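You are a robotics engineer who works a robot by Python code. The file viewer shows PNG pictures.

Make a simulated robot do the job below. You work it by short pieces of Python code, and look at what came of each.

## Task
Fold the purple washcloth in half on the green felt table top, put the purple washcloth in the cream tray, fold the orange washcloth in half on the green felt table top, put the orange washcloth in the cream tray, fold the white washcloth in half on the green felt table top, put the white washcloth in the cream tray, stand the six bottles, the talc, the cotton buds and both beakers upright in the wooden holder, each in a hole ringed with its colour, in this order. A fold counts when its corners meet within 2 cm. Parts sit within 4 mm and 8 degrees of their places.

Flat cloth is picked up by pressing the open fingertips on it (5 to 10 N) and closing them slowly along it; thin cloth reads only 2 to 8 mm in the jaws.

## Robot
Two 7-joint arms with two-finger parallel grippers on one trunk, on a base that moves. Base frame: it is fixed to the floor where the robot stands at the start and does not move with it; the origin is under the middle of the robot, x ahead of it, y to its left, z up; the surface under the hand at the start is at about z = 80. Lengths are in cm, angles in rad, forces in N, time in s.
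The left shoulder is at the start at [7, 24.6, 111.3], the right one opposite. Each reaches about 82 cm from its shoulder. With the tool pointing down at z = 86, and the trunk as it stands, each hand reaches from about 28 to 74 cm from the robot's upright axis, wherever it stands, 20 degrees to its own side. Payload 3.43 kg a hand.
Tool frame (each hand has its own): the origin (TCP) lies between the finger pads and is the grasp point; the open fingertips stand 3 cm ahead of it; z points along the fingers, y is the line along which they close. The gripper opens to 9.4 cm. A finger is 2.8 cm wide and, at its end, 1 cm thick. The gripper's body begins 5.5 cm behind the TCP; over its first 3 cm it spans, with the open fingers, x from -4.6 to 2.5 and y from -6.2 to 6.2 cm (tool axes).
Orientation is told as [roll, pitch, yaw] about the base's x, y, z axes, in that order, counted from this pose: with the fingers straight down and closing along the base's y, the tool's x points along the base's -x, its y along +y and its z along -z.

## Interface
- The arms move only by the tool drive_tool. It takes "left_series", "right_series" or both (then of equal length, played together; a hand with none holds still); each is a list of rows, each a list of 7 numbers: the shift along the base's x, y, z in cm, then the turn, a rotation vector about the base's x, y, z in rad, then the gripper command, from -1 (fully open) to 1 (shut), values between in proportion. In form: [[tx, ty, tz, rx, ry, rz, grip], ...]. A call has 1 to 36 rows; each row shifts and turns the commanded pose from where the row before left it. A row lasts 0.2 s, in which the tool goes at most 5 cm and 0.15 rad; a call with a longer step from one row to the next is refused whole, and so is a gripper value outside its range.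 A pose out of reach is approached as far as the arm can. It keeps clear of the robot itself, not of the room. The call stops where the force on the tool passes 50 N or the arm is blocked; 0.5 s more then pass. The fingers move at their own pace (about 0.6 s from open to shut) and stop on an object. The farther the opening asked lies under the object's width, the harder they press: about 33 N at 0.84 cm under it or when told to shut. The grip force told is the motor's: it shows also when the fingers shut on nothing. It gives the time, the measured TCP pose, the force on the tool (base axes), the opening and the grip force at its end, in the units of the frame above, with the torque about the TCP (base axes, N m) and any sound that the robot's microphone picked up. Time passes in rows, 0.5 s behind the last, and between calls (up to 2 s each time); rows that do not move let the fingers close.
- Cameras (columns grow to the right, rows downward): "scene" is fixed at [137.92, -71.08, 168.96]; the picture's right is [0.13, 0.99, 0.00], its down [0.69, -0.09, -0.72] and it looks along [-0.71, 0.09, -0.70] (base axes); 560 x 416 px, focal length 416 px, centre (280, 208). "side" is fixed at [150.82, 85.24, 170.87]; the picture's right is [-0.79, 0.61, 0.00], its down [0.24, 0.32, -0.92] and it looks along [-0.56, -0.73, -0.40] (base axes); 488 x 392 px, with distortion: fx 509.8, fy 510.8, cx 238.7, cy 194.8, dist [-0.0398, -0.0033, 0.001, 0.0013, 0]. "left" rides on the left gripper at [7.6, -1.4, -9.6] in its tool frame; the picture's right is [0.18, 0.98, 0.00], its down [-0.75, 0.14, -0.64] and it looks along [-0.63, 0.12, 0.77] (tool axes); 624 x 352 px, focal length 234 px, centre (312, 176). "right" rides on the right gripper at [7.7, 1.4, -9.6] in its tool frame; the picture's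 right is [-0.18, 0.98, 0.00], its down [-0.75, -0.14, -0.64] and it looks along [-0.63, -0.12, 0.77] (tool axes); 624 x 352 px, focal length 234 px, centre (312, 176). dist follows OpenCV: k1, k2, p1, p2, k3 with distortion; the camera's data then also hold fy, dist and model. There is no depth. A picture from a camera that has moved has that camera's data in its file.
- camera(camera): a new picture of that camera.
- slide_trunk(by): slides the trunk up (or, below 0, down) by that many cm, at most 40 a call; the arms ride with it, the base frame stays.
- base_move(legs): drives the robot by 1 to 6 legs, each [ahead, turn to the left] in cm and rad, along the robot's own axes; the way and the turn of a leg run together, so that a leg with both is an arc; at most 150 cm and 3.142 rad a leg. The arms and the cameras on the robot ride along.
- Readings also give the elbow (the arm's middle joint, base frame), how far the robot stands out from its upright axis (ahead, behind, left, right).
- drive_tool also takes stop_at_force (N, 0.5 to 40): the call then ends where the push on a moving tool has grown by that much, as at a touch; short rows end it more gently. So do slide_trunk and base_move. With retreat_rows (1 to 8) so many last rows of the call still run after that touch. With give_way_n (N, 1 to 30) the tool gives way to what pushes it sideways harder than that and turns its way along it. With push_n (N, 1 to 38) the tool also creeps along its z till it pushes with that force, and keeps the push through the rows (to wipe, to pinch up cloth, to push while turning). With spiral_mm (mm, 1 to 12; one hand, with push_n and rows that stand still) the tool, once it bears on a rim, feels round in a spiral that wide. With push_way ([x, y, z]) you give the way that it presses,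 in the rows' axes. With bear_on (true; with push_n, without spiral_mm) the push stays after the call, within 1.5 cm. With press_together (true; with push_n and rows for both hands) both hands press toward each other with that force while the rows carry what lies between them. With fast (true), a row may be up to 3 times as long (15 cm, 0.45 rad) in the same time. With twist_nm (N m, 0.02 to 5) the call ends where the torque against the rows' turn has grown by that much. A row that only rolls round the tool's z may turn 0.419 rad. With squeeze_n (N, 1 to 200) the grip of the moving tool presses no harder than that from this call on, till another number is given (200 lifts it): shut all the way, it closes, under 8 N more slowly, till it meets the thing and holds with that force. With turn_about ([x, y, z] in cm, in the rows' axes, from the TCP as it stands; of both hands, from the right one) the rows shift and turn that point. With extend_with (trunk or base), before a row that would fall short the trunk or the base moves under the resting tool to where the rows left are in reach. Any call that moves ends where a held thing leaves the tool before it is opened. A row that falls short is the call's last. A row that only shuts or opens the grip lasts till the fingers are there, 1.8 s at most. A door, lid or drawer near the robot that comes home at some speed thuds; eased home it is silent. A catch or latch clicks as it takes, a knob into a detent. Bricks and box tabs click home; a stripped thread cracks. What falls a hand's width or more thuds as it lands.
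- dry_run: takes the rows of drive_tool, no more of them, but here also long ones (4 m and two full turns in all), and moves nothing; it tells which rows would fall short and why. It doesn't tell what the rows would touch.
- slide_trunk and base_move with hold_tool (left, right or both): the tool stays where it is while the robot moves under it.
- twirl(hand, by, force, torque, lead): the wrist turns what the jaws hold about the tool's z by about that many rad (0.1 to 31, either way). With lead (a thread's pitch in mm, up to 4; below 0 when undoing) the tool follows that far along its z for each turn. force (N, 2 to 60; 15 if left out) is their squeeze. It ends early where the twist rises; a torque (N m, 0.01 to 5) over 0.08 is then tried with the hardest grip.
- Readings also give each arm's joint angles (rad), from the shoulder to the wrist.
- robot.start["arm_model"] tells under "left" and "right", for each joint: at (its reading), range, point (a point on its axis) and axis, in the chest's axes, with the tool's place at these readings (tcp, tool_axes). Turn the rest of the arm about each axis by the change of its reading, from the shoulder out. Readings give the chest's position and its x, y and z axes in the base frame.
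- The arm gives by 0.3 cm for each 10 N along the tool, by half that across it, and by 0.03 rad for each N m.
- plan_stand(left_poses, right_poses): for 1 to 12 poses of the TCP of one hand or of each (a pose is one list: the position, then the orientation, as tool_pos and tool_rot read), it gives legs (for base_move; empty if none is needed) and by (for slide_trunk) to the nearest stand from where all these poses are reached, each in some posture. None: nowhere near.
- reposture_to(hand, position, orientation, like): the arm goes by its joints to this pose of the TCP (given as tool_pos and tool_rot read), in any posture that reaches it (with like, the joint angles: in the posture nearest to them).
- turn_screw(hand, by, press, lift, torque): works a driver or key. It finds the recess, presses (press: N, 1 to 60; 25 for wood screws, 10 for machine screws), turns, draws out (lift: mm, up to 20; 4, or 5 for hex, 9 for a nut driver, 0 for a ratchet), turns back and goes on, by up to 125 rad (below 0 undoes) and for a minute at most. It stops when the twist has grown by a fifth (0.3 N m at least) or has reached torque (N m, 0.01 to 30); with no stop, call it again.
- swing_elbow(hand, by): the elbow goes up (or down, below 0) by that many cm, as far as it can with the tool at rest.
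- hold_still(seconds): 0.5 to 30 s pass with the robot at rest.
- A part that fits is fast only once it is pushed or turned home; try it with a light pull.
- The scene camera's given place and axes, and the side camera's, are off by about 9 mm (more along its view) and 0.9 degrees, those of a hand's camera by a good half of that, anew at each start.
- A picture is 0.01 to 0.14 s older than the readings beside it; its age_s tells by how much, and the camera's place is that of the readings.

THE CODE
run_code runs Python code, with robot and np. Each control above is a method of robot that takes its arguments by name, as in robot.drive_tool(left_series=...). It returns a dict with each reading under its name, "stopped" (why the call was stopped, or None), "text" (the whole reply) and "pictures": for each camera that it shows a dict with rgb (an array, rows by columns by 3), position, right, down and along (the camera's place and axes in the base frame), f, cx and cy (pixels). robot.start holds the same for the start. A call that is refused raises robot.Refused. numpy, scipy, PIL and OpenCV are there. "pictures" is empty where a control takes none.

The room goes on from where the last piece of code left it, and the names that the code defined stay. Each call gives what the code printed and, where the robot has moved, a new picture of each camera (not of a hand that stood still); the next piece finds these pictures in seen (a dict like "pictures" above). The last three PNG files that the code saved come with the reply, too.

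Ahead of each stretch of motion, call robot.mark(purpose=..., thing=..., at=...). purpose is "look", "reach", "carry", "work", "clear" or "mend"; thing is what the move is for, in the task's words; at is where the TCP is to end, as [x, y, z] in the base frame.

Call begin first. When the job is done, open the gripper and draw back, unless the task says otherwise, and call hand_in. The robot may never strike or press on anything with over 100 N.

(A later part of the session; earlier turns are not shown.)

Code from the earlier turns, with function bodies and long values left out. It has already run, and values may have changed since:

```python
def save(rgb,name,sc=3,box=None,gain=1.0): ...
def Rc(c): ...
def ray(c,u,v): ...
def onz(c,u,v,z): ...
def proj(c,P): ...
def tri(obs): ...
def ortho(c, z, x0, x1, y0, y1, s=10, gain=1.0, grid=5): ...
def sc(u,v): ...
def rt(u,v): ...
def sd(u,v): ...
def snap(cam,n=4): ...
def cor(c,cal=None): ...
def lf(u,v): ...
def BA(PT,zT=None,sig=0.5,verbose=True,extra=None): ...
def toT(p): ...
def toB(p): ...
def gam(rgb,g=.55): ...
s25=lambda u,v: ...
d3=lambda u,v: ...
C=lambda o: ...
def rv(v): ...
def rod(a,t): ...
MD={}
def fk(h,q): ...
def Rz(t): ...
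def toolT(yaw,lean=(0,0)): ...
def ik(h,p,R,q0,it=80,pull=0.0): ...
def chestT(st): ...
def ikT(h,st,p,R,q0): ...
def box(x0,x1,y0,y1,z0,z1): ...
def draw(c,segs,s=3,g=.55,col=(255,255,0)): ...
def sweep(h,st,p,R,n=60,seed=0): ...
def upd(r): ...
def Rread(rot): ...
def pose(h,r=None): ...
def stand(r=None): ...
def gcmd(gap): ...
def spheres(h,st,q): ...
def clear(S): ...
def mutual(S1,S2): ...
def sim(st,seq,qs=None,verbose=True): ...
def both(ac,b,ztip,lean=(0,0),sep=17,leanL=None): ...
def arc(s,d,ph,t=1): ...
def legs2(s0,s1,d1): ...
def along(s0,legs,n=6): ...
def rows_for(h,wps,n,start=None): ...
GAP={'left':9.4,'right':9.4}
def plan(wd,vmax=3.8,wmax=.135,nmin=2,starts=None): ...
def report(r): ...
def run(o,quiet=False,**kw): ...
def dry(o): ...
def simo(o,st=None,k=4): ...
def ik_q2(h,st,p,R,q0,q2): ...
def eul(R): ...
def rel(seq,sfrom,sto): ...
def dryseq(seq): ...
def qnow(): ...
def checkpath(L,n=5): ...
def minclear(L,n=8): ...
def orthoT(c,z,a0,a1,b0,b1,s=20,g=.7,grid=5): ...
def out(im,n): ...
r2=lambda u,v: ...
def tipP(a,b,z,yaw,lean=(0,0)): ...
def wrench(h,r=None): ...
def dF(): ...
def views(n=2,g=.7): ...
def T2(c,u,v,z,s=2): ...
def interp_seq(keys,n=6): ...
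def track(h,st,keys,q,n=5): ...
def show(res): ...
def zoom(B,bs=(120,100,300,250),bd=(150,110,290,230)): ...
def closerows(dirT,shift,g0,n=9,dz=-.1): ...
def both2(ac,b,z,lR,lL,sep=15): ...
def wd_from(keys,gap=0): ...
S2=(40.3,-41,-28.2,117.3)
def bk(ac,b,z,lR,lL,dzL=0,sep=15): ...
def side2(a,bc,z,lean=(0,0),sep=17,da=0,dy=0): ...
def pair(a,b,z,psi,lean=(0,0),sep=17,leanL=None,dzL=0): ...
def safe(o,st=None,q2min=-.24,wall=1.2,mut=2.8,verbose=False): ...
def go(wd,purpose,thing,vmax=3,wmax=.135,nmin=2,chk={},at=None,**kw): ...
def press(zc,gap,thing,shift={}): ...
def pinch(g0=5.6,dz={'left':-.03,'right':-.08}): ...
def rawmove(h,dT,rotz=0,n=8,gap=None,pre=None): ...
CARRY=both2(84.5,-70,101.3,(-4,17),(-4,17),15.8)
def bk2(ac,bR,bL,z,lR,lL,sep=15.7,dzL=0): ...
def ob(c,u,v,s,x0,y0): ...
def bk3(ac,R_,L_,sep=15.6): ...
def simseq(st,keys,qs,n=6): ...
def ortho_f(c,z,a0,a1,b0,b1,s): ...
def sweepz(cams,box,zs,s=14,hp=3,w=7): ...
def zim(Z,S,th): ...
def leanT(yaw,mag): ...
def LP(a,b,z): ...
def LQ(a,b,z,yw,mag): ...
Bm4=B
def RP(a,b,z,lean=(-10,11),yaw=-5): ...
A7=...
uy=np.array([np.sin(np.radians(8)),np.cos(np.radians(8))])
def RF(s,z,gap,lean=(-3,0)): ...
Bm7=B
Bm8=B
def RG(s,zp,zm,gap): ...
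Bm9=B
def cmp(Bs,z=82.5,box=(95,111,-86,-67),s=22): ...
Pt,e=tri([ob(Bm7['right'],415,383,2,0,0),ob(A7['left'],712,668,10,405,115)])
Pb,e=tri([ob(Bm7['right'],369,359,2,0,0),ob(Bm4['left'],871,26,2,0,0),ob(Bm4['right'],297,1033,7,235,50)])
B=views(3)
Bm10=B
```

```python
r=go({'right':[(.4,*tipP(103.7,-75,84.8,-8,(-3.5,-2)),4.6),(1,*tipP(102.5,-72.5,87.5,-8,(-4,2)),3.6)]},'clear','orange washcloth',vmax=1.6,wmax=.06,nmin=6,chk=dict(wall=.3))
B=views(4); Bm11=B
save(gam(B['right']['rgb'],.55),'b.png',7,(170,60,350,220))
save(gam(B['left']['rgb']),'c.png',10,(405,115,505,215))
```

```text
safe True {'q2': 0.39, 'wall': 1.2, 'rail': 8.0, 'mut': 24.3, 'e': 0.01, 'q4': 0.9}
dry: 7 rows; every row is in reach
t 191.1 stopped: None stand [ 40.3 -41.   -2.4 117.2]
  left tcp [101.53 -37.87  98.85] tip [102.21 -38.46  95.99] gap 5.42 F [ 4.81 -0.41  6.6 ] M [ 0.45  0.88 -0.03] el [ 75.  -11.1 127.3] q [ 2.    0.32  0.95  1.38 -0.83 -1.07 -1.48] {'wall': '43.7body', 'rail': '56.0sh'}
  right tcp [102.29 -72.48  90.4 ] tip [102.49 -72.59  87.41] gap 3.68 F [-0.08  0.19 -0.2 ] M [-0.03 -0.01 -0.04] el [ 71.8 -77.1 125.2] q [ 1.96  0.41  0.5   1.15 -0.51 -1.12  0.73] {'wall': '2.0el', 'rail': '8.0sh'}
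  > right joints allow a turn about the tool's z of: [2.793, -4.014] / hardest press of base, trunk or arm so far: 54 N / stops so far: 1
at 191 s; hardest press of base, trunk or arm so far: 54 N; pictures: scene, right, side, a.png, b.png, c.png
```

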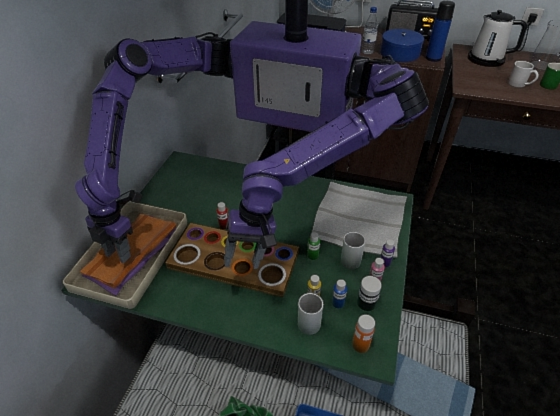

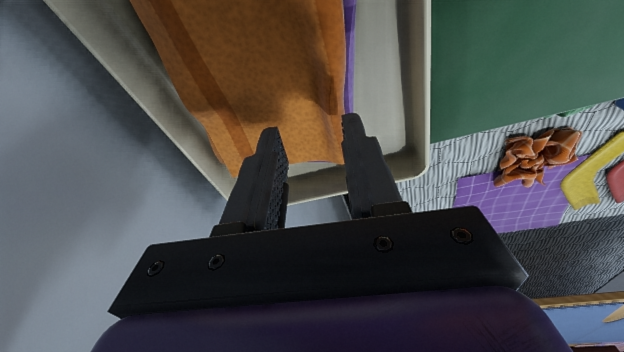

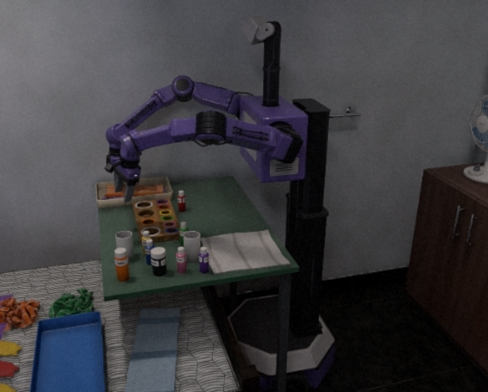

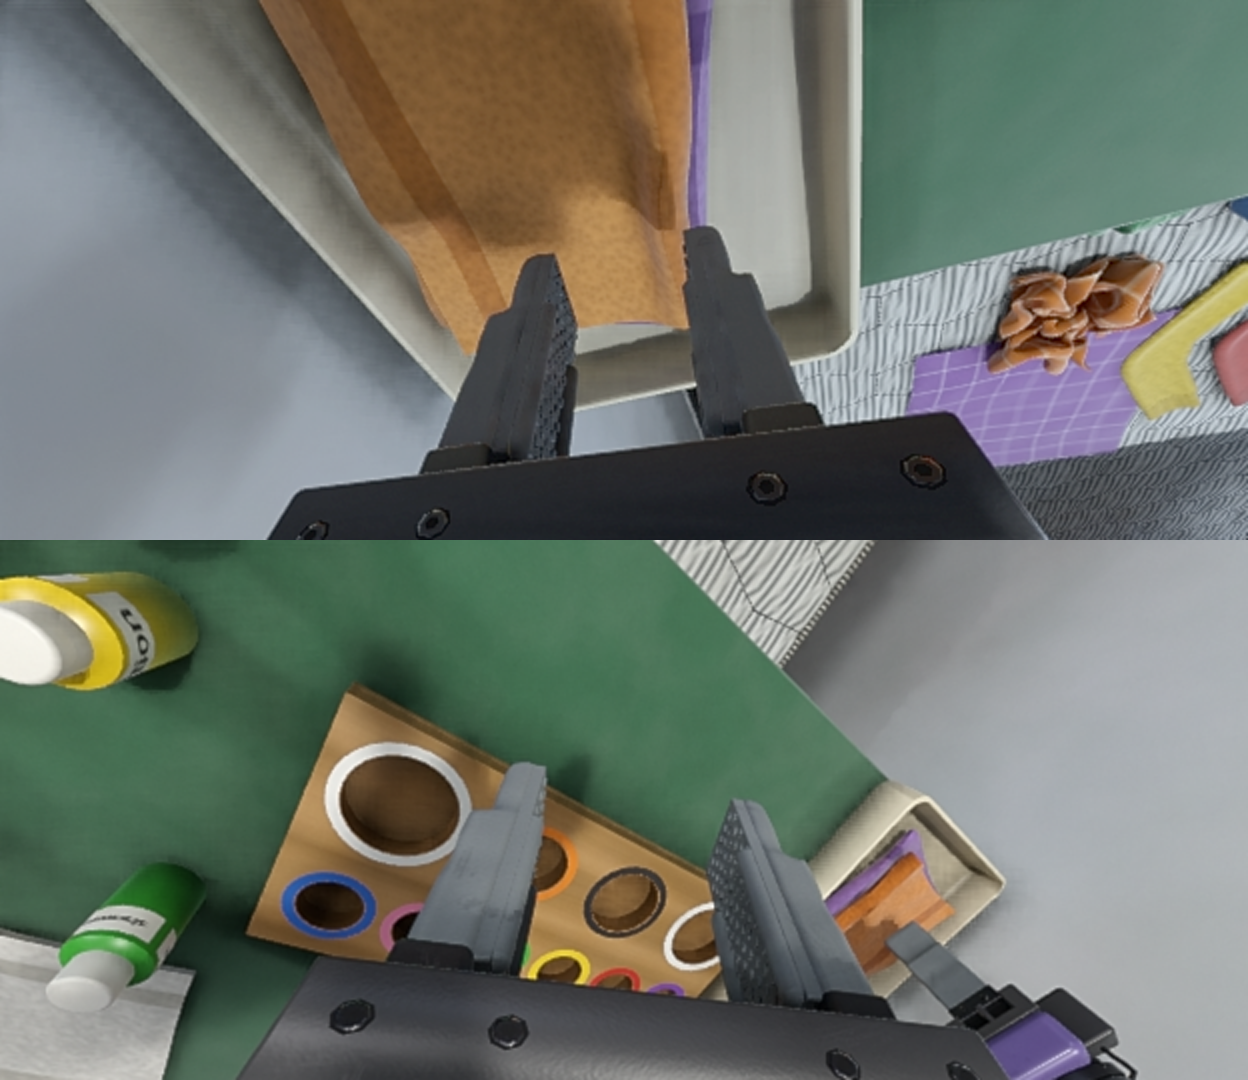

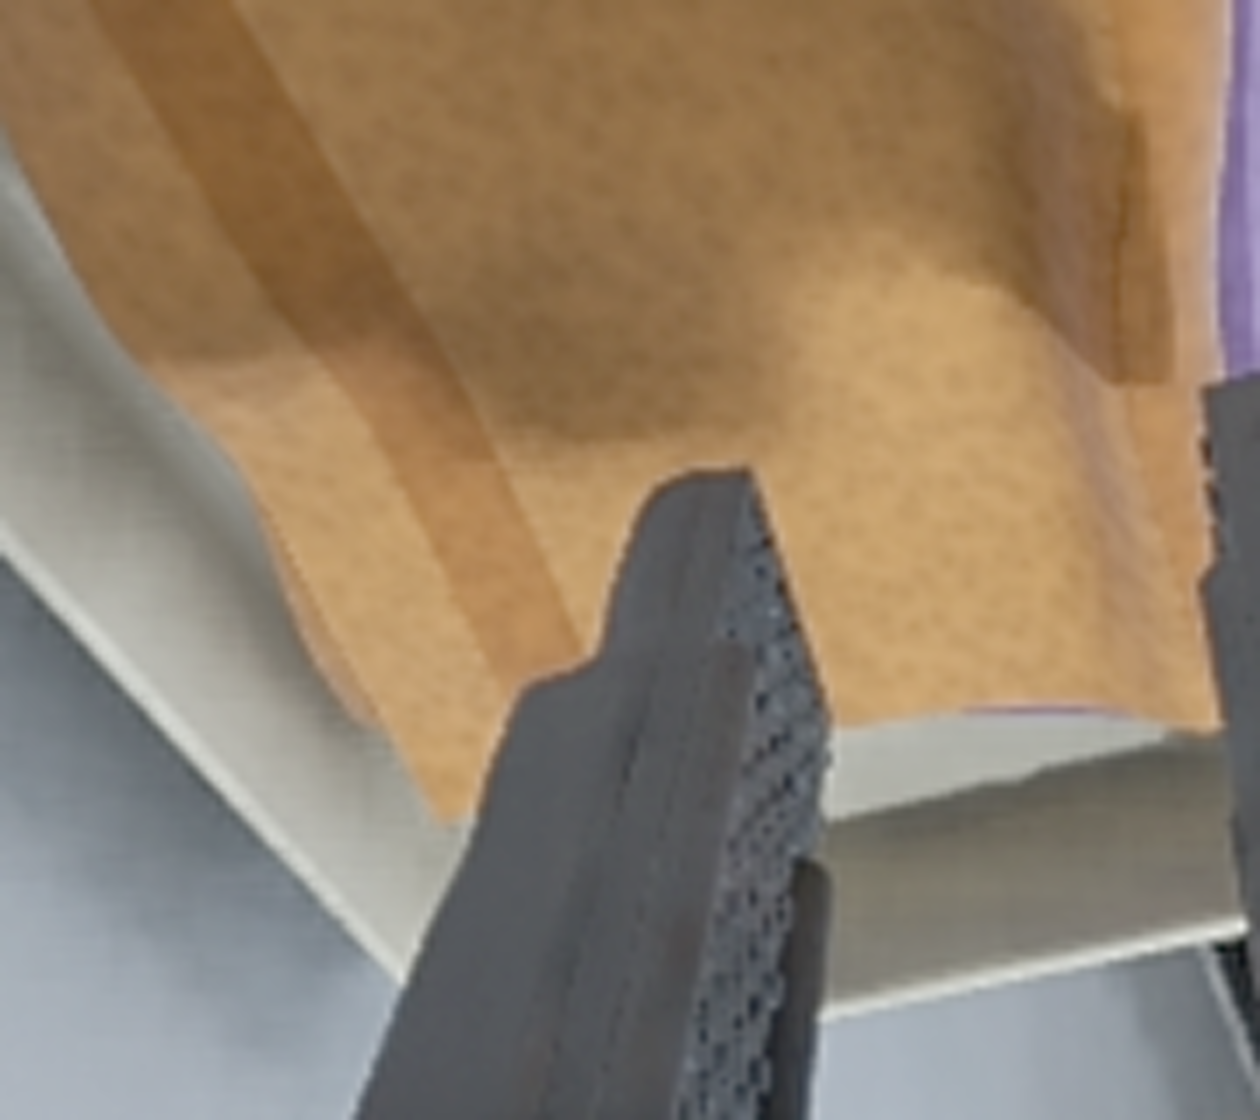

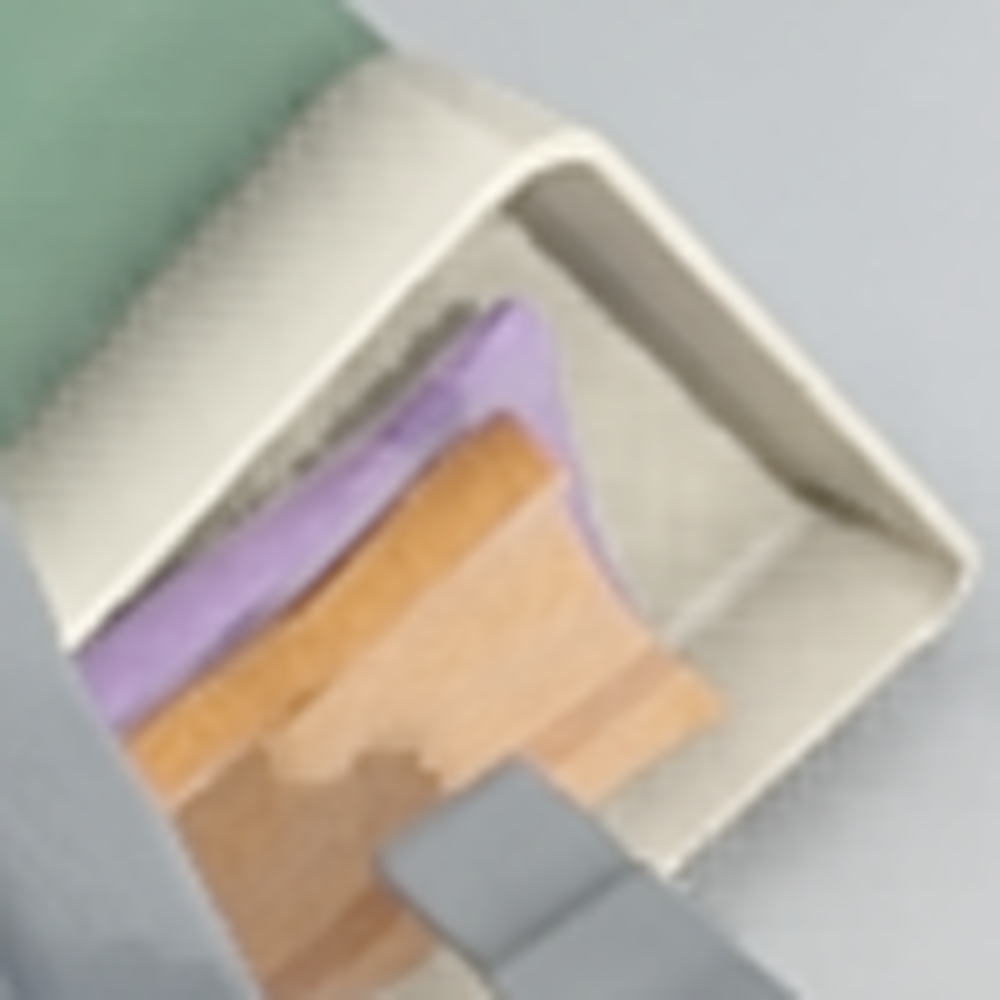

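```python
Pt,e=tri([ob(B['right'],445,826,7,170,60),ob(B['left'],728,708,10,405,115)]); print('top',toT(Pt),e)
for z in (81.3,81.6,81.9,82.2):
    p=T2(B['right'],360+170*7,722+420,z,7); print(z,p.round(2),round(np.linalg.norm(p-toT(Pt)),2))
save(gam(snap('scene',10)['rgb']),'a.png',20,(70,245,130,300))
cs=cor(B['scene']); print((proj(cs,Pt)[0]-[70,245]+.5)*20,[(proj(cs,toB(T2(B['right'],360+170*7,722+420,z,7)))[0]-[70,245]+.5)*20 for z in (81.3,81.6,81.9,82.2)])
```

```text
top [107.04 -82.45  83.17] [array([ 0.1, -0.4]), array([0.2, 0. ])]
81.3 [106.27 -83.96  81.3 ] 2.53
81.6 [106.07 -83.73  81.6 ] 2.25
81.9 [105.87 -83.49  81.9 ] 2.02
82.2 [105.68 -83.26  82.2 ] 1.86
[198.83 542.62] [array([183.95, 558.79]), array([200.59, 537.53]), array([217.26, 516.23]), array([233.97, 494.88])]
at 191 s; hardest press of base, trunk or arm so far: 54 N; pictures: a.png
```

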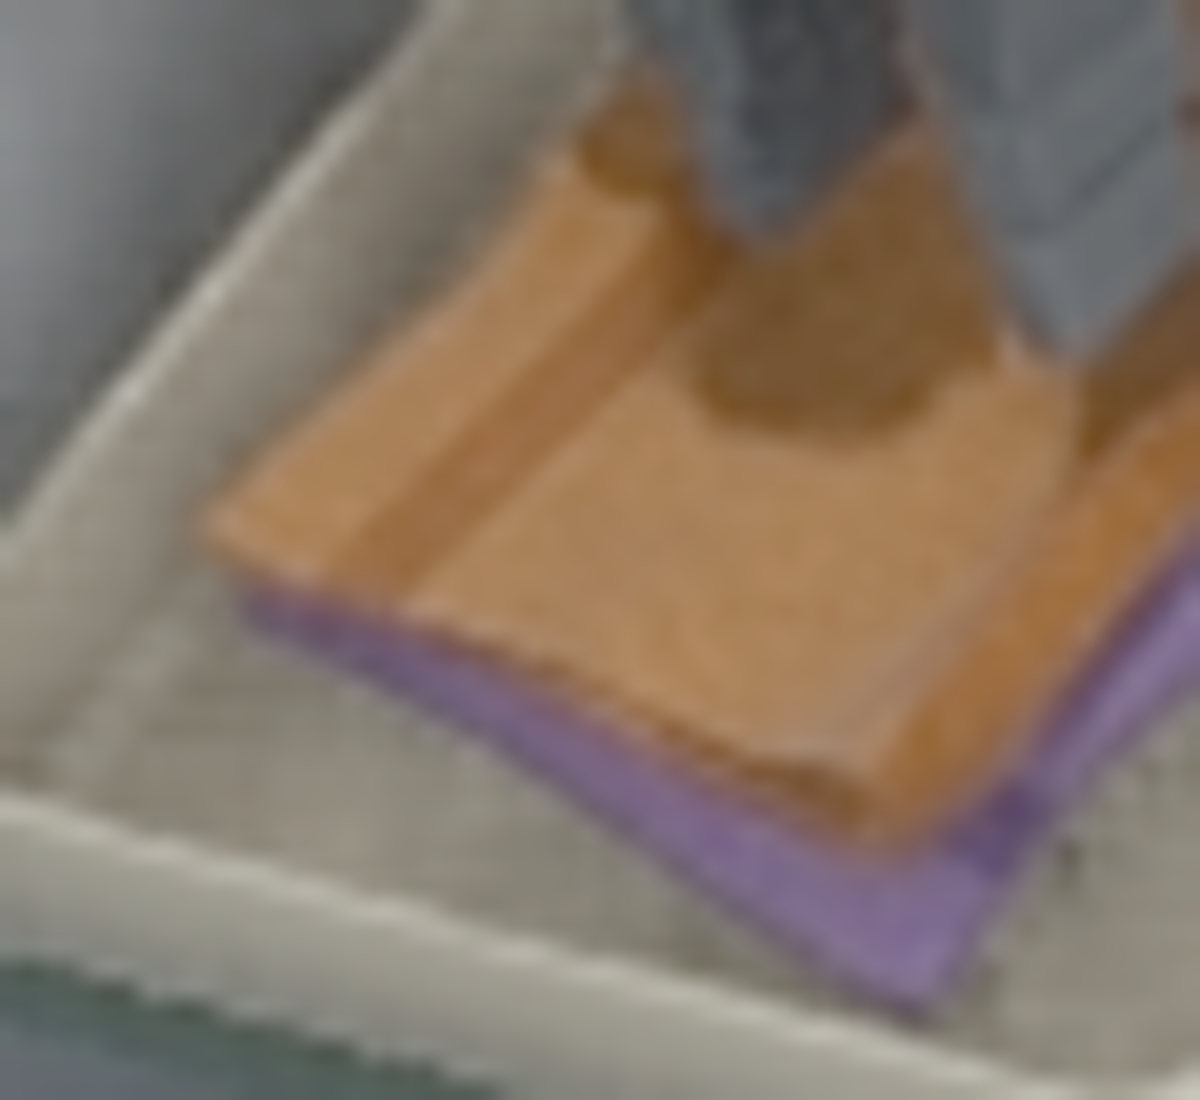

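```python
st0=stand(); cur={h:pose(h) for h in MD}
for d,ph in [(-19.5,33),(-18,33),(-20,28),(-18,38)]:
    s=along(st0,[[d,np.radians(ph)]],1)[-1]; print('stand',d,ph,np.round(s,1))
    H=pair(64.5,-16.5,94.5,80); H0=rel([H],s,st0)[0]; print({h:H0[h][0].round(1) for h in H0})
    q,w=simseq(st0,[cur,H0],qnow()); print('  pre',w)
    q,w=simseq(s,[H,pair(63.25,-15.7,80.2,88.4)],q); print('  to hover',w)
    q,w=simseq(s,[pair(63.25,-15.7,80.2,88.4),pair(66,-15.7,92.5,88.4),pair(61,-15.7,88.8,88.4,(-2,0)),pair(55.2,-15.7,81.6,88.4,(-4,0))],q); print('  fold',w)
    Cc=rel([CARRY],S2,s)[0]
    q,w=simseq(s,[pair(55.2,-15.7,81.6,88.4,(-4,0)),pair(55.2,-15.7,80.5,88.4,sep=15.8),pair(59,-15.7,92.5,88.4,sep=15.8),Cc],q); print('  carry',w,{h:np.round(q[h],2) for h in q})
    q,w=simseq(S2,[CARRY,bk(95.7,-81,96,(-5,26),(-7,38),0,15.8),bk(95.7,-69.6,84,(-4,12),(-6.5,22),0,15.8)],q); print('  tray',w)
    print('  back',legs2(s,S2,0.01), legs2(s,S2,8))
```

```text
stand -19.5 33 [ 21.6 -45.7  30.6 117.2]
{'right': array([ 86.4, -46.1,  97.5]), 'left': array([ 97.9, -33.7,  97.5])}
  pre {'q2L': 0.26, 'q2R': 0.18, 'q4': 1.34, 'mut': 5.8, 'wall': 2.3, 'e': 0.01}
  to hover {'q2L': 0.23, 'q2R': 0.06, 'q4': 1.35, 'mut': 5.7, 'wall': 15.2, 'e': 0.0}
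  fold {'q2L': 0.24, 'q2R': -0.13, 'q4': 1.32, 'mut': 5.8, 'wall': 15.2, 'e': 0.0}
  carry {'q2L': 0.22, 'q2R': -0.12, 'q4': 1.34, 'mut': 4.1, 'wall': 14.7, 'e': 0.01} {'left': array([ 2.05,  0.22,  1.03,  1.34, -0.7 , -1.18, -1.4 ]), 'right': array([ 2.59,  0.09,  0.71,  1.93, -0.56, -1.18,  0.99])}
  tray {'q2L': -0.1, 'q2R': -0.14, 'q4': 0.41, 'mut': 4.2, 'wall': 3.6, 'e': 0.01}
  back [[0.01, 0.45291575907228954], [21.115452970624276, -1.4785828478912533]] [[8.0, 0.042815929337801636], [12.462300324388671, -1.0684830181567655]]
stand -18 33 [ 23.1 -45.4  30.6 117.2]
{'right': array([ 85. , -45.6,  97.5]), 'left': array([ 96.5, -33.2,  97.5])}
  pre {'q2L': 0.29, 'q2R': 0.18, 'q4': 1.35, 'mut': 5.8, 'wall': 2.2, 'e': 0.01}
  to hover {'q2L': 0.26, 'q2R': 0.04, 'q4': 1.43, 'mut': 5.7, 'wall': 15.5, 'e': 0.0}
  fold {'q2L': 0.27, 'q2R': -0.16, 'q4': 1.41, 'mut': 5.8, 'wall': 15.6, 'e': 0.0}
  carry {'q2L': 0.22, 'q2R': -0.15, 'q4': 1.34, 'mut': 4.1, 'wall': 15.1, 'e': 0.01} {'left': array([ 2.05,  0.22,  1.03,  1.34, -0.7 , -1.18, -1.4 ]), 'right': array([ 2.59,  0.09,  0.71,  1.93, -0.56, -1.18,  0.99])}
  tray {'q2L': -0.1, 'q2R': -0.14, 'q4': 0.41, 'mut': 4.2, 'wall': 3.6, 'e': 0.01}
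  back [[0.01, 0.4531827264749039], [19.492894766260992, -1.4788498152938676]] [[8.0, 0.008362028047000366], [10.840001472875233, -1.034029116865964]]
stand -20 28 [ 20.9 -45.   25.6 117.2]
{'right': array([ 86.9, -43. ,  97.5]), 'left': array([ 97.4, -29.6,  97.5])}
  pre {'q2L': 0.32, 'q2R': 0.11, 'q4': 1.33, 'mut': 5.8, 'wall': 2.6, 'e': 0.01}
  to hover {'q2L': 0.33, 'q2R': -0.01, 'q4': 1.44, 'mut': 5.7, 'wall': 14.5, 'e': 0.0}
  fold {'q2L': 0.33, 'q2R': -0.17, 'q4': 1.42, 'mut': 5.8, 'wall': 14.6, 'e': 0.0}
  carry {'q2L': 0.22, 'q2R': -0.17, 'q4': 1.34, 'mut': 3.9, 'wall': 14.1, 'e': 0.01} {'left': array([ 2.05,  0.22,  1.03,  1.34, -0.7 , -1.18, -1.4 ]), 'right': array([ 2.59,  0.09,  0.71,  1.93, -0.56, -1.18,  0.99])}
  tray {'q2L': -0.1, 'q2R': -0.14, 'q4': 0.41, 'mut': 4.2, 'wall': 3.6, 'e': 0.01}
  back [[0.01, 0.4529508725746625], [21.50523207771353, -1.3913514987939097]] [[8.0, 0.08645521397215526], [12.912781755894711, -1.0248558401914027]]
stand -18 38 [ 23.4 -46.1  35.6 117.2]
{'right': array([ 84.6, -48.8,  97.5]), 'left': array([ 97.2, -37.4,  97.5])}
  pre {'q2L': 0.18, 'q2R': 0.25, 'q4': 1.31, 'mut': 5.8, 'wall': 2.0, 'e': 0.01}
  to hover {'q2L': 0.16, 'q2R': 0.11, 'q4': 1.31, 'mut': 5.7, 'wall': 16.3, 'e': 0.0}
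  fold {'q2L': 0.16, 'q2R': -0.11, 'q4': 1.28, 'mut': 5.8, 'wall': 16.3, 'e': 0.0}
  carry {'q2L': 0.22, 'q2R': -0.1, 'q4': 1.34, 'mut': 4.2, 'wall': 15.9, 'e': 0.01} {'left': array([ 2.05,  0.22,  1.03,  1.34, -0.69, -1.18, -1.4 ]), 'right': array([ 2.59,  0.09,  0.71,  1.93, -0.56, -1.18,  0.99])}
  tray {'q2L': -0.1, 'q2R': -0.14, 'q4': 0.41, 'mut': 4.2, 'wall': 3.6, 'e': 0.01}
  back [[0.01, 0.4530491862606599], [19.631282836656027, -1.56598273767934]] [[8.0, -0.028612888535526602], [10.916702194341912, -1.0843206628831537]]
at 191 s; hardest press of base, trunk or arm so far: 54 N; pictures: none, as the robot has not moved
```

```python
L=[[-18.5,np.radians(35)]]
sW=along(st0,L,1)[-1]; H=pair(64.5,-16.5,94.8,80); H0=rel([H],sW,st0)[0]
wd={'right':[(.4,*tipP(96,-63,92.5,8,(-3,2)),4.6),(1,*H0['right'],5.6)],'left':[(.6,*H0['left'],5.6),(1,*H0['left'],5.6)]}
r=go(wd,'reach','white washcloth',vmax=3.8,nmin=8,chk=dict(wall=1))
if r:
    A8={k:snap(k,4) for k in('right','left','scene')}
    if checkpath(L,4)>3:
        robot.mark(purpose='reach',thing='white washcloth',at=toB(H['right'][0]).tolist())
        r=upd(robot.base_move(legs=L)); report(r)
        A9={k:snap(k,4) for k in('right','left','scene','side')}
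        out(np.hstack([orthoT(A9[k],80.55,46,82,-31,1,s=19,g=.7 if k=='right' else 1) for k in('right','left')]),'a.png')
```

```text
safe True {'q2': 0.22, 'wall': 2.0, 'rail': 8.0, 'mut': 5.8, 'e': 0.0, 'q4': 1.15}
dry: 11 rows; every row is in reach
t 193.8 stopped: None stand [ 40.3 -41.   -2.4 117.3]
  left tcp [ 97.28 -35.02  97.82] tip [ 97.28 -35.02  94.82] gap 5.42 F [ 5.97 -1.13  4.6 ] M [0.33 0.86 0.05] el [ 74.7 -13.3 129. ] q [ 2.06  0.23  0.83  1.36 -0.54 -1.36 -1.13] {'wall': '44.9wr', 'rail': '56.1sh'}
  right tcp [ 85.29 -47.01  97.81] tip [ 85.3  -47.01  94.81] gap 5.57 F [-0.22  0.02 -0.2 ] M [-0.01 -0.08  0.07] el [ 69.4 -70.9 134.2] q [ 2.27  0.21  0.81  1.81 -0.6  -1.13  0.59] {'wall': '8.2el', 'rail': '8.3sh'}
  > left joints allow a turn about the tool's z of: [2.269, -3.665] / right joints allow a turn about the tool's z of: [2.618, -4.538] / hardest press of base, trunk or arm so far: 54 N / stops so far: 1
[ 35.7 -41.2   6.3 117.3] 9.4sh | [ 31.1 -42.1  15.1 117.3] 10.4sh | [ 26.8 -43.6  23.8 117.3] 11.3sh | [ 22.7 -45.8  32.6 117.3] 12.1sh | 
t 196.3 stopped: None stand [ 22.5 -45.8  33.  117.3]
  left tcp [65.47 -7.8  97.87] tip [65.47 -7.8  94.87] gap 5.42 F [4.37 2.   5.1 ] M [-0.17  0.75  0.04] el [ 34.6  -3.3 129. ] q [ 2.06  0.23  0.83  1.36 -0.54 -1.36 -1.13] {'wall': '57.3sh', 'rail': '51.6sh'}
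  right tcp [ 62.62 -24.56  97.88] tip [ 62.63 -24.56  94.88] gap 5.57 F [-0.24 -0.21 -0.2 ] M [ 0.04 -0.08  0.07] el [ 63.6 -53.3 134.3] q [ 2.27  0.21  0.81  1.81 -0.6  -1.13  0.59] {'wall': '15.7sh', 'rail': '12.2sh'}
  > hardest press of base, trunk or arm so far: 54 N / stops so far: 1
at 196 s; hardest press of base, trunk or arm so far: 54 N; pictures: scene, right, left, side, a.png
```

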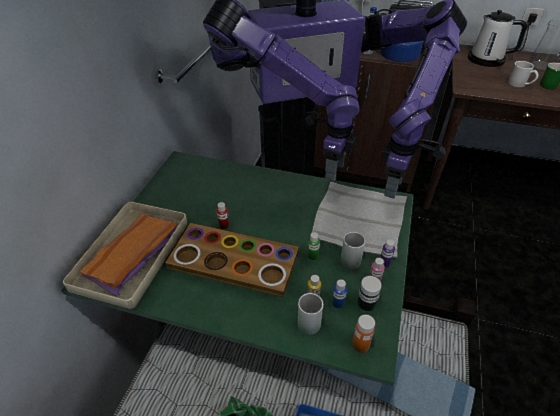

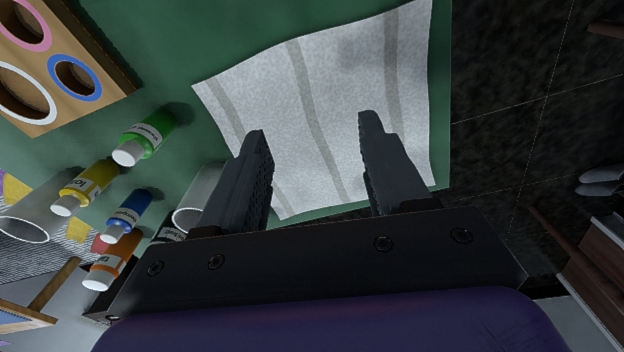

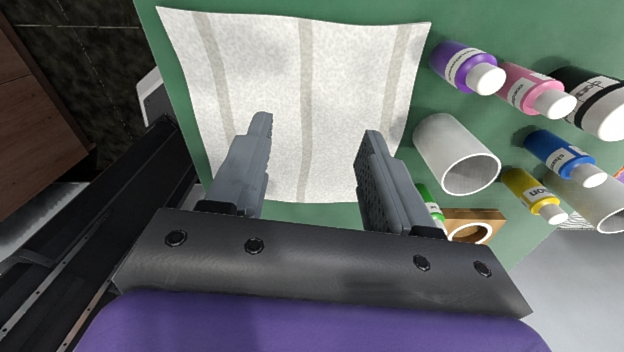

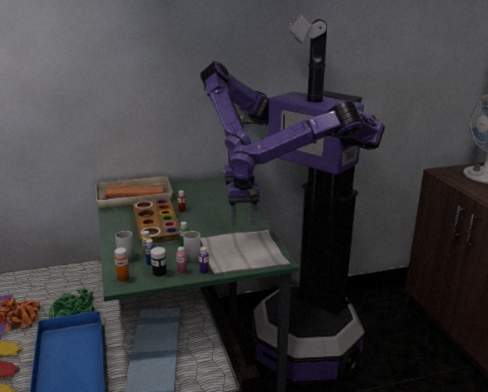

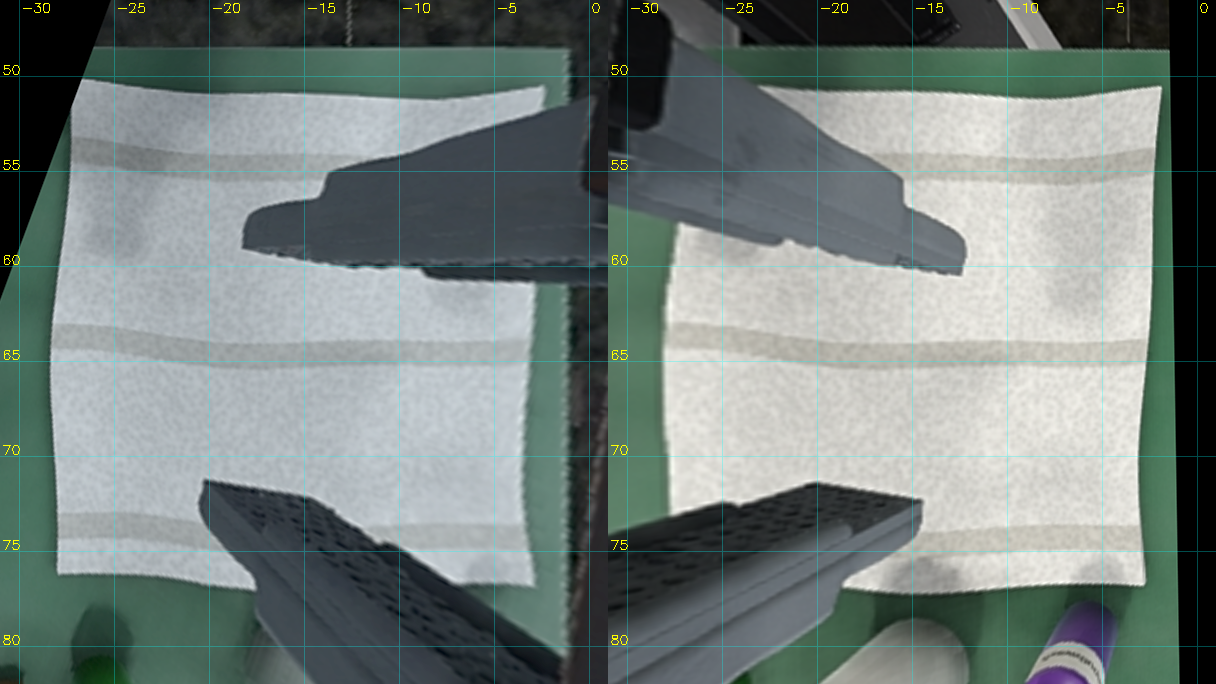

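```python
PW=(63.9,-15.45,88.0)
r=go(wd_from([(.62,pair(63.9,-15.5,85.2,87),5.6),(1,pair(PW[0],PW[1],81.2,PW[2]),5.6)]),'reach','white washcloth',vmax=3,nmin=7)
Z0={h:wrench(h) for h in MD}
B=views(2); Bw0=B
out(np.hstack([orthoT(B['right'],80.55,56,72,-31,-15,s=38,g=.7,grid=2),orthoT(B['left'],80.55,56,72,-16,0,s=38,g=1,grid=2)]),'b.png')
```

```text
safe True {'q2': 0.1, 'wall': 15.7, 'rail': 11.7, 'mut': 5.8, 'e': 0.01, 'q4': 1.3}
dry: 8 rows; every row is in reach
t 198.5 stopped: None stand [ 22.6 -45.8  33.  117.3]
  left tcp [64.29 -6.9  84.12] tip [64.28 -6.9  81.12] gap 5.42 F [4.53 2.39 4.8 ] M [-0.22  0.75  0.06] el [ 37.1  -3.  122.3] q [ 1.82  0.18  0.71  1.3  -0.72 -1.07 -1.09] {'wall': '57.7sh', 'rail': '51.9sh'}
  right tcp [ 63.68 -23.93  84.11] tip [ 63.68 -23.93  81.11] gap 5.57 F [-0.67 -0.49  0.2 ] M [ 0.06 -0.16  0.09] el [ 65.5 -48.2 126.2] q [ 1.96  0.09  0.69  1.66 -0.86 -0.9   0.45] {'wall': '16.2sh', 'rail': '11.7sh'}
  > left joints allow a turn about the tool's z of: [2.094, -4.014] / right joints allow a turn about the tool's z of: [2.618, -3.665] / hardest press of base, trunk or arm so far: 54 N / stops so far: 1
at 198 s; hardest press of base, trunk or arm so far: 54 N; pictures: scene, right, left, side, a.png, b.png
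```

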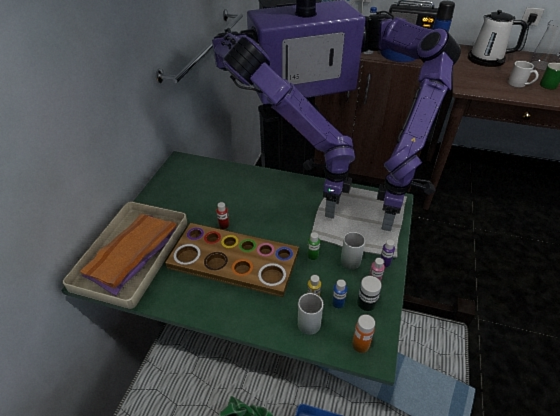

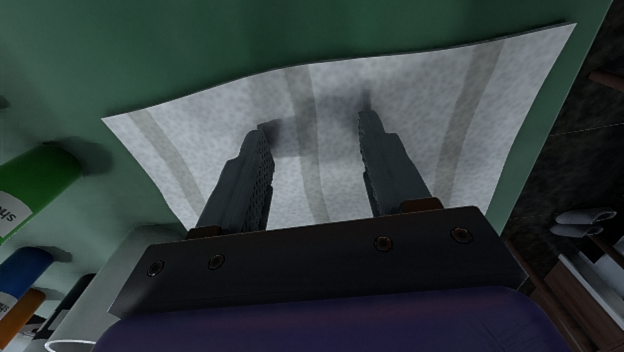

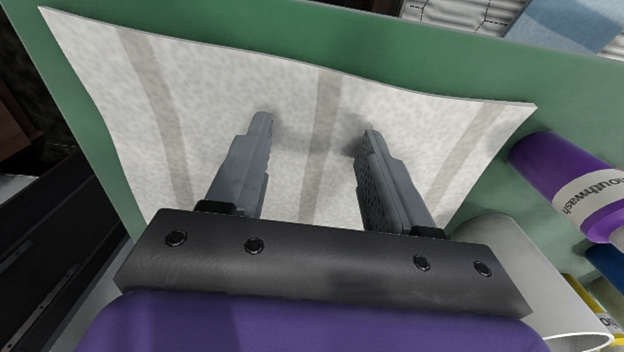

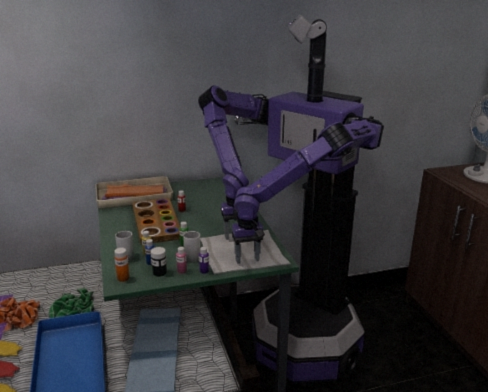

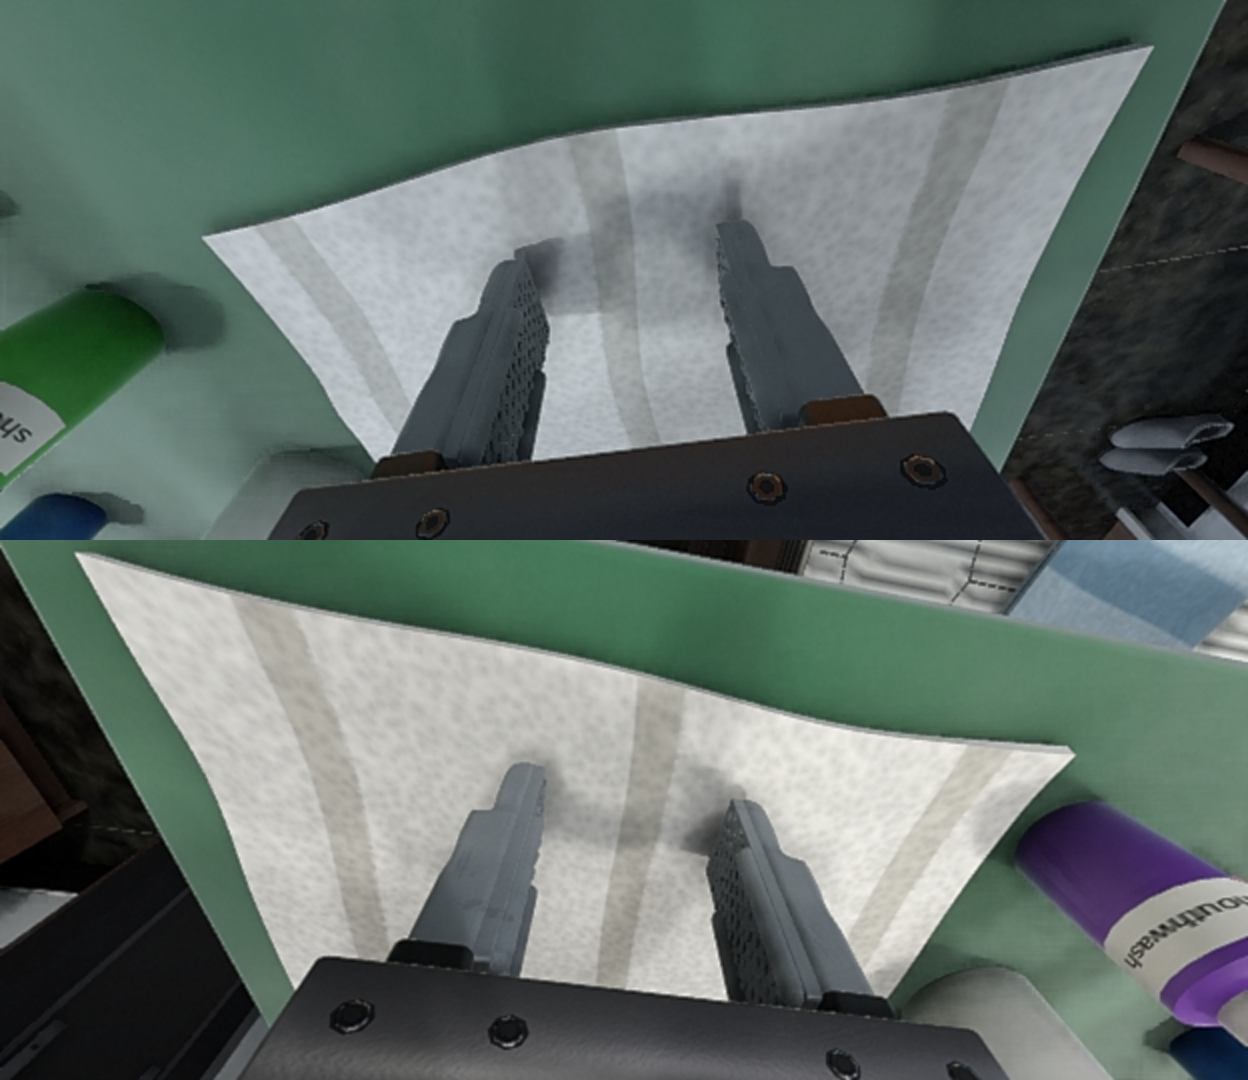

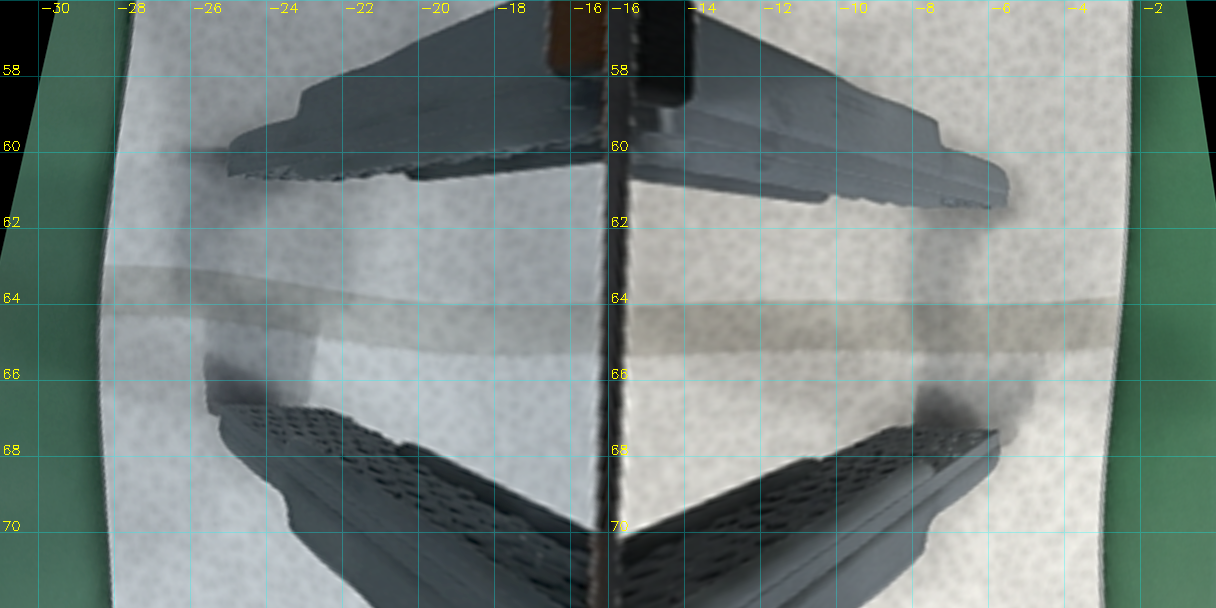

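```python
r=press(80.13,5.6,'white washcloth',shift={'left':[-.3,0,0],'right':[-.05,0,0]})
```

```text
t 199.7 stopped: None stand [ 22.5 -45.9  33.  117.3]
  left tcp [64.02 -6.91 83.39] tip [64.03 -6.91 80.39] gap 5.42 F [ 6.12  3.79 11.2 ] M [-0.25  0.75  0.03] el [ 37.1  -3.  122. ] q [ 1.81  0.18  0.7   1.31 -0.73 -1.04 -1.09] {'wall': '57.6sh', 'rail': '51.8sh'}
  right tcp [ 63.67 -23.91  83.35] tip [ 63.68 -23.91  80.35] gap 5.57 F [ 1.43 -0.06  4.1 ] M [ 0.02 -0.14  0.1 ] el [ 65.5 -47.8 125.8] q [ 1.95  0.08  0.68  1.65 -0.87 -0.88  0.45] {'wall': '16.1sh', 'rail': '11.6sh'}
  > left joints allow a turn about the tool's z of: [2.094, -4.014] / right joints allow a turn about the tool's z of: [2.618, -3.665] / hardest press of base, trunk or arm so far: 54 N / stops so far: 1
 d left [ 1.59  1.4   6.4  -0.03 -0.   -0.03]
 d right [ 2.1   0.42  3.9  -0.05  0.01  0.01]
at 200 s; hardest press of base, trunk or arm so far: 54 N; pictures: scene, right, left, side
```

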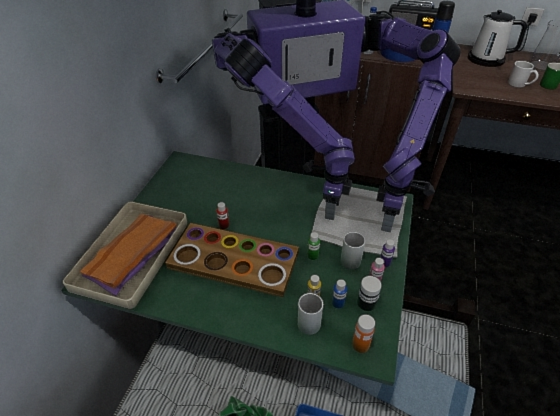

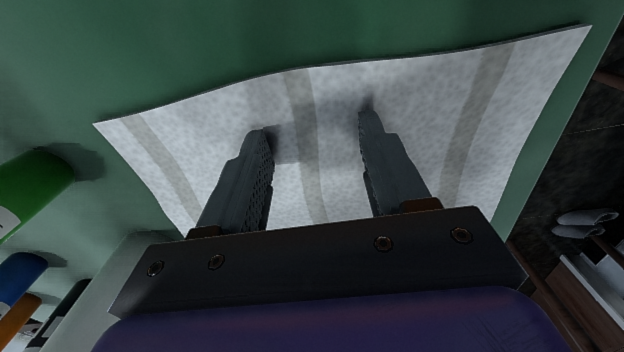

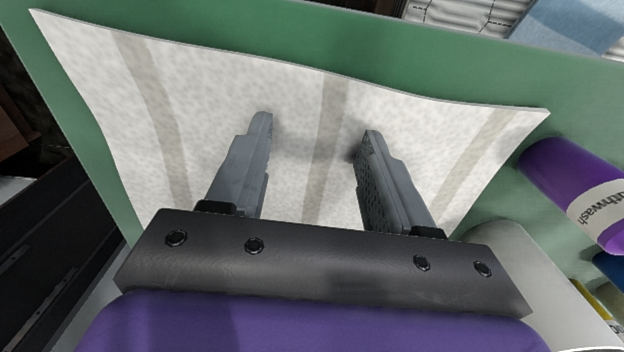

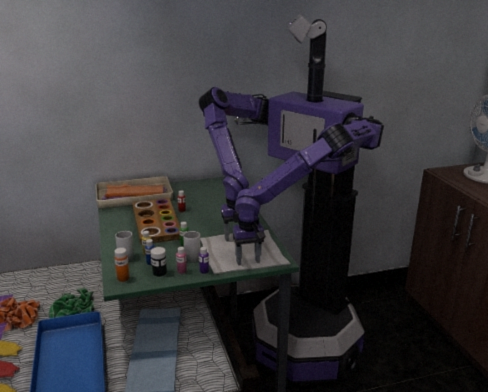

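```python
gs=np.linspace(5.6,.95,14)[1:]
ser={h+'_series':[[0,0,{'left':-.01,'right':-.12}[h],0,0,0,gcmd(5.6)]]+[[0,0,{'left':-.03,'right':-.04}[h]/13,0,0,0,gcmd(x)] for x in gs]+[[0,0,0,0,0,0,1.]]*2 for h in MD}
robot.mark(purpose='work',thing='white washcloth',at=toB(pose('right')[0]).tolist())
r=upd(robot.drive_tool(**{k:np.array(v,float).tolist() for k,v in ser.items()}));report(r);dF();GAP.update(left=0,right=0);print(r['left_grasp_force'],r['right_grasp_force'])
B=views(2); Bw1=B
out(np.hstack([orthoT(B['right'],80.55,48,80,-31,-15,s=30,g=.7,grid=2),orthoT(B['left'],80.55,48,80,-16,0,s=30,g=1,grid=2)]),'b.png')
```

```text
t 205.5 stopped: None stand [ 22.4 -45.9  33.1 117.4]
  left tcp [63.9 -7.  83.4] tip [63.9 -7.  80.4] gap 0.75 F [ 3.66  2.14 10.7 ] M [-0.22  0.84 -0.01] el [ 37.1  -3.  122.1] q [ 1.81  0.18  0.7   1.31 -0.73 -1.04 -1.09] {'wall': '57.6sh', 'rail': '51.8sh'}
  right tcp [ 63.58 -23.91  83.41] tip [ 63.57 -23.9   80.41] gap 0.72 F [-1.94  1.58  6.8 ] M [-0.04 -0.05  0.04] el [ 65.9 -48.2 125.4] q [ 1.93  0.1   0.7   1.64 -0.89 -0.89  0.46] {'wall': '16.1sh', 'rail': '11.6sh'}
  > left joints allow a turn about the tool's z of: [2.094, -4.014] / right joints allow a turn about the tool's z of: [2.618, -3.665] / hardest press of base, trunk or arm so far: 54 N / stops so far: 1
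 d left [-0.87 -0.25  5.9  -0.    0.09 -0.07]
 d right [-1.28  2.07  6.6  -0.11  0.11 -0.05]
20.8 22.9
at 206 s; hardest press of base, trunk or arm so far: 54 N; pictures: scene, right, left, side, a.png, b.png
```

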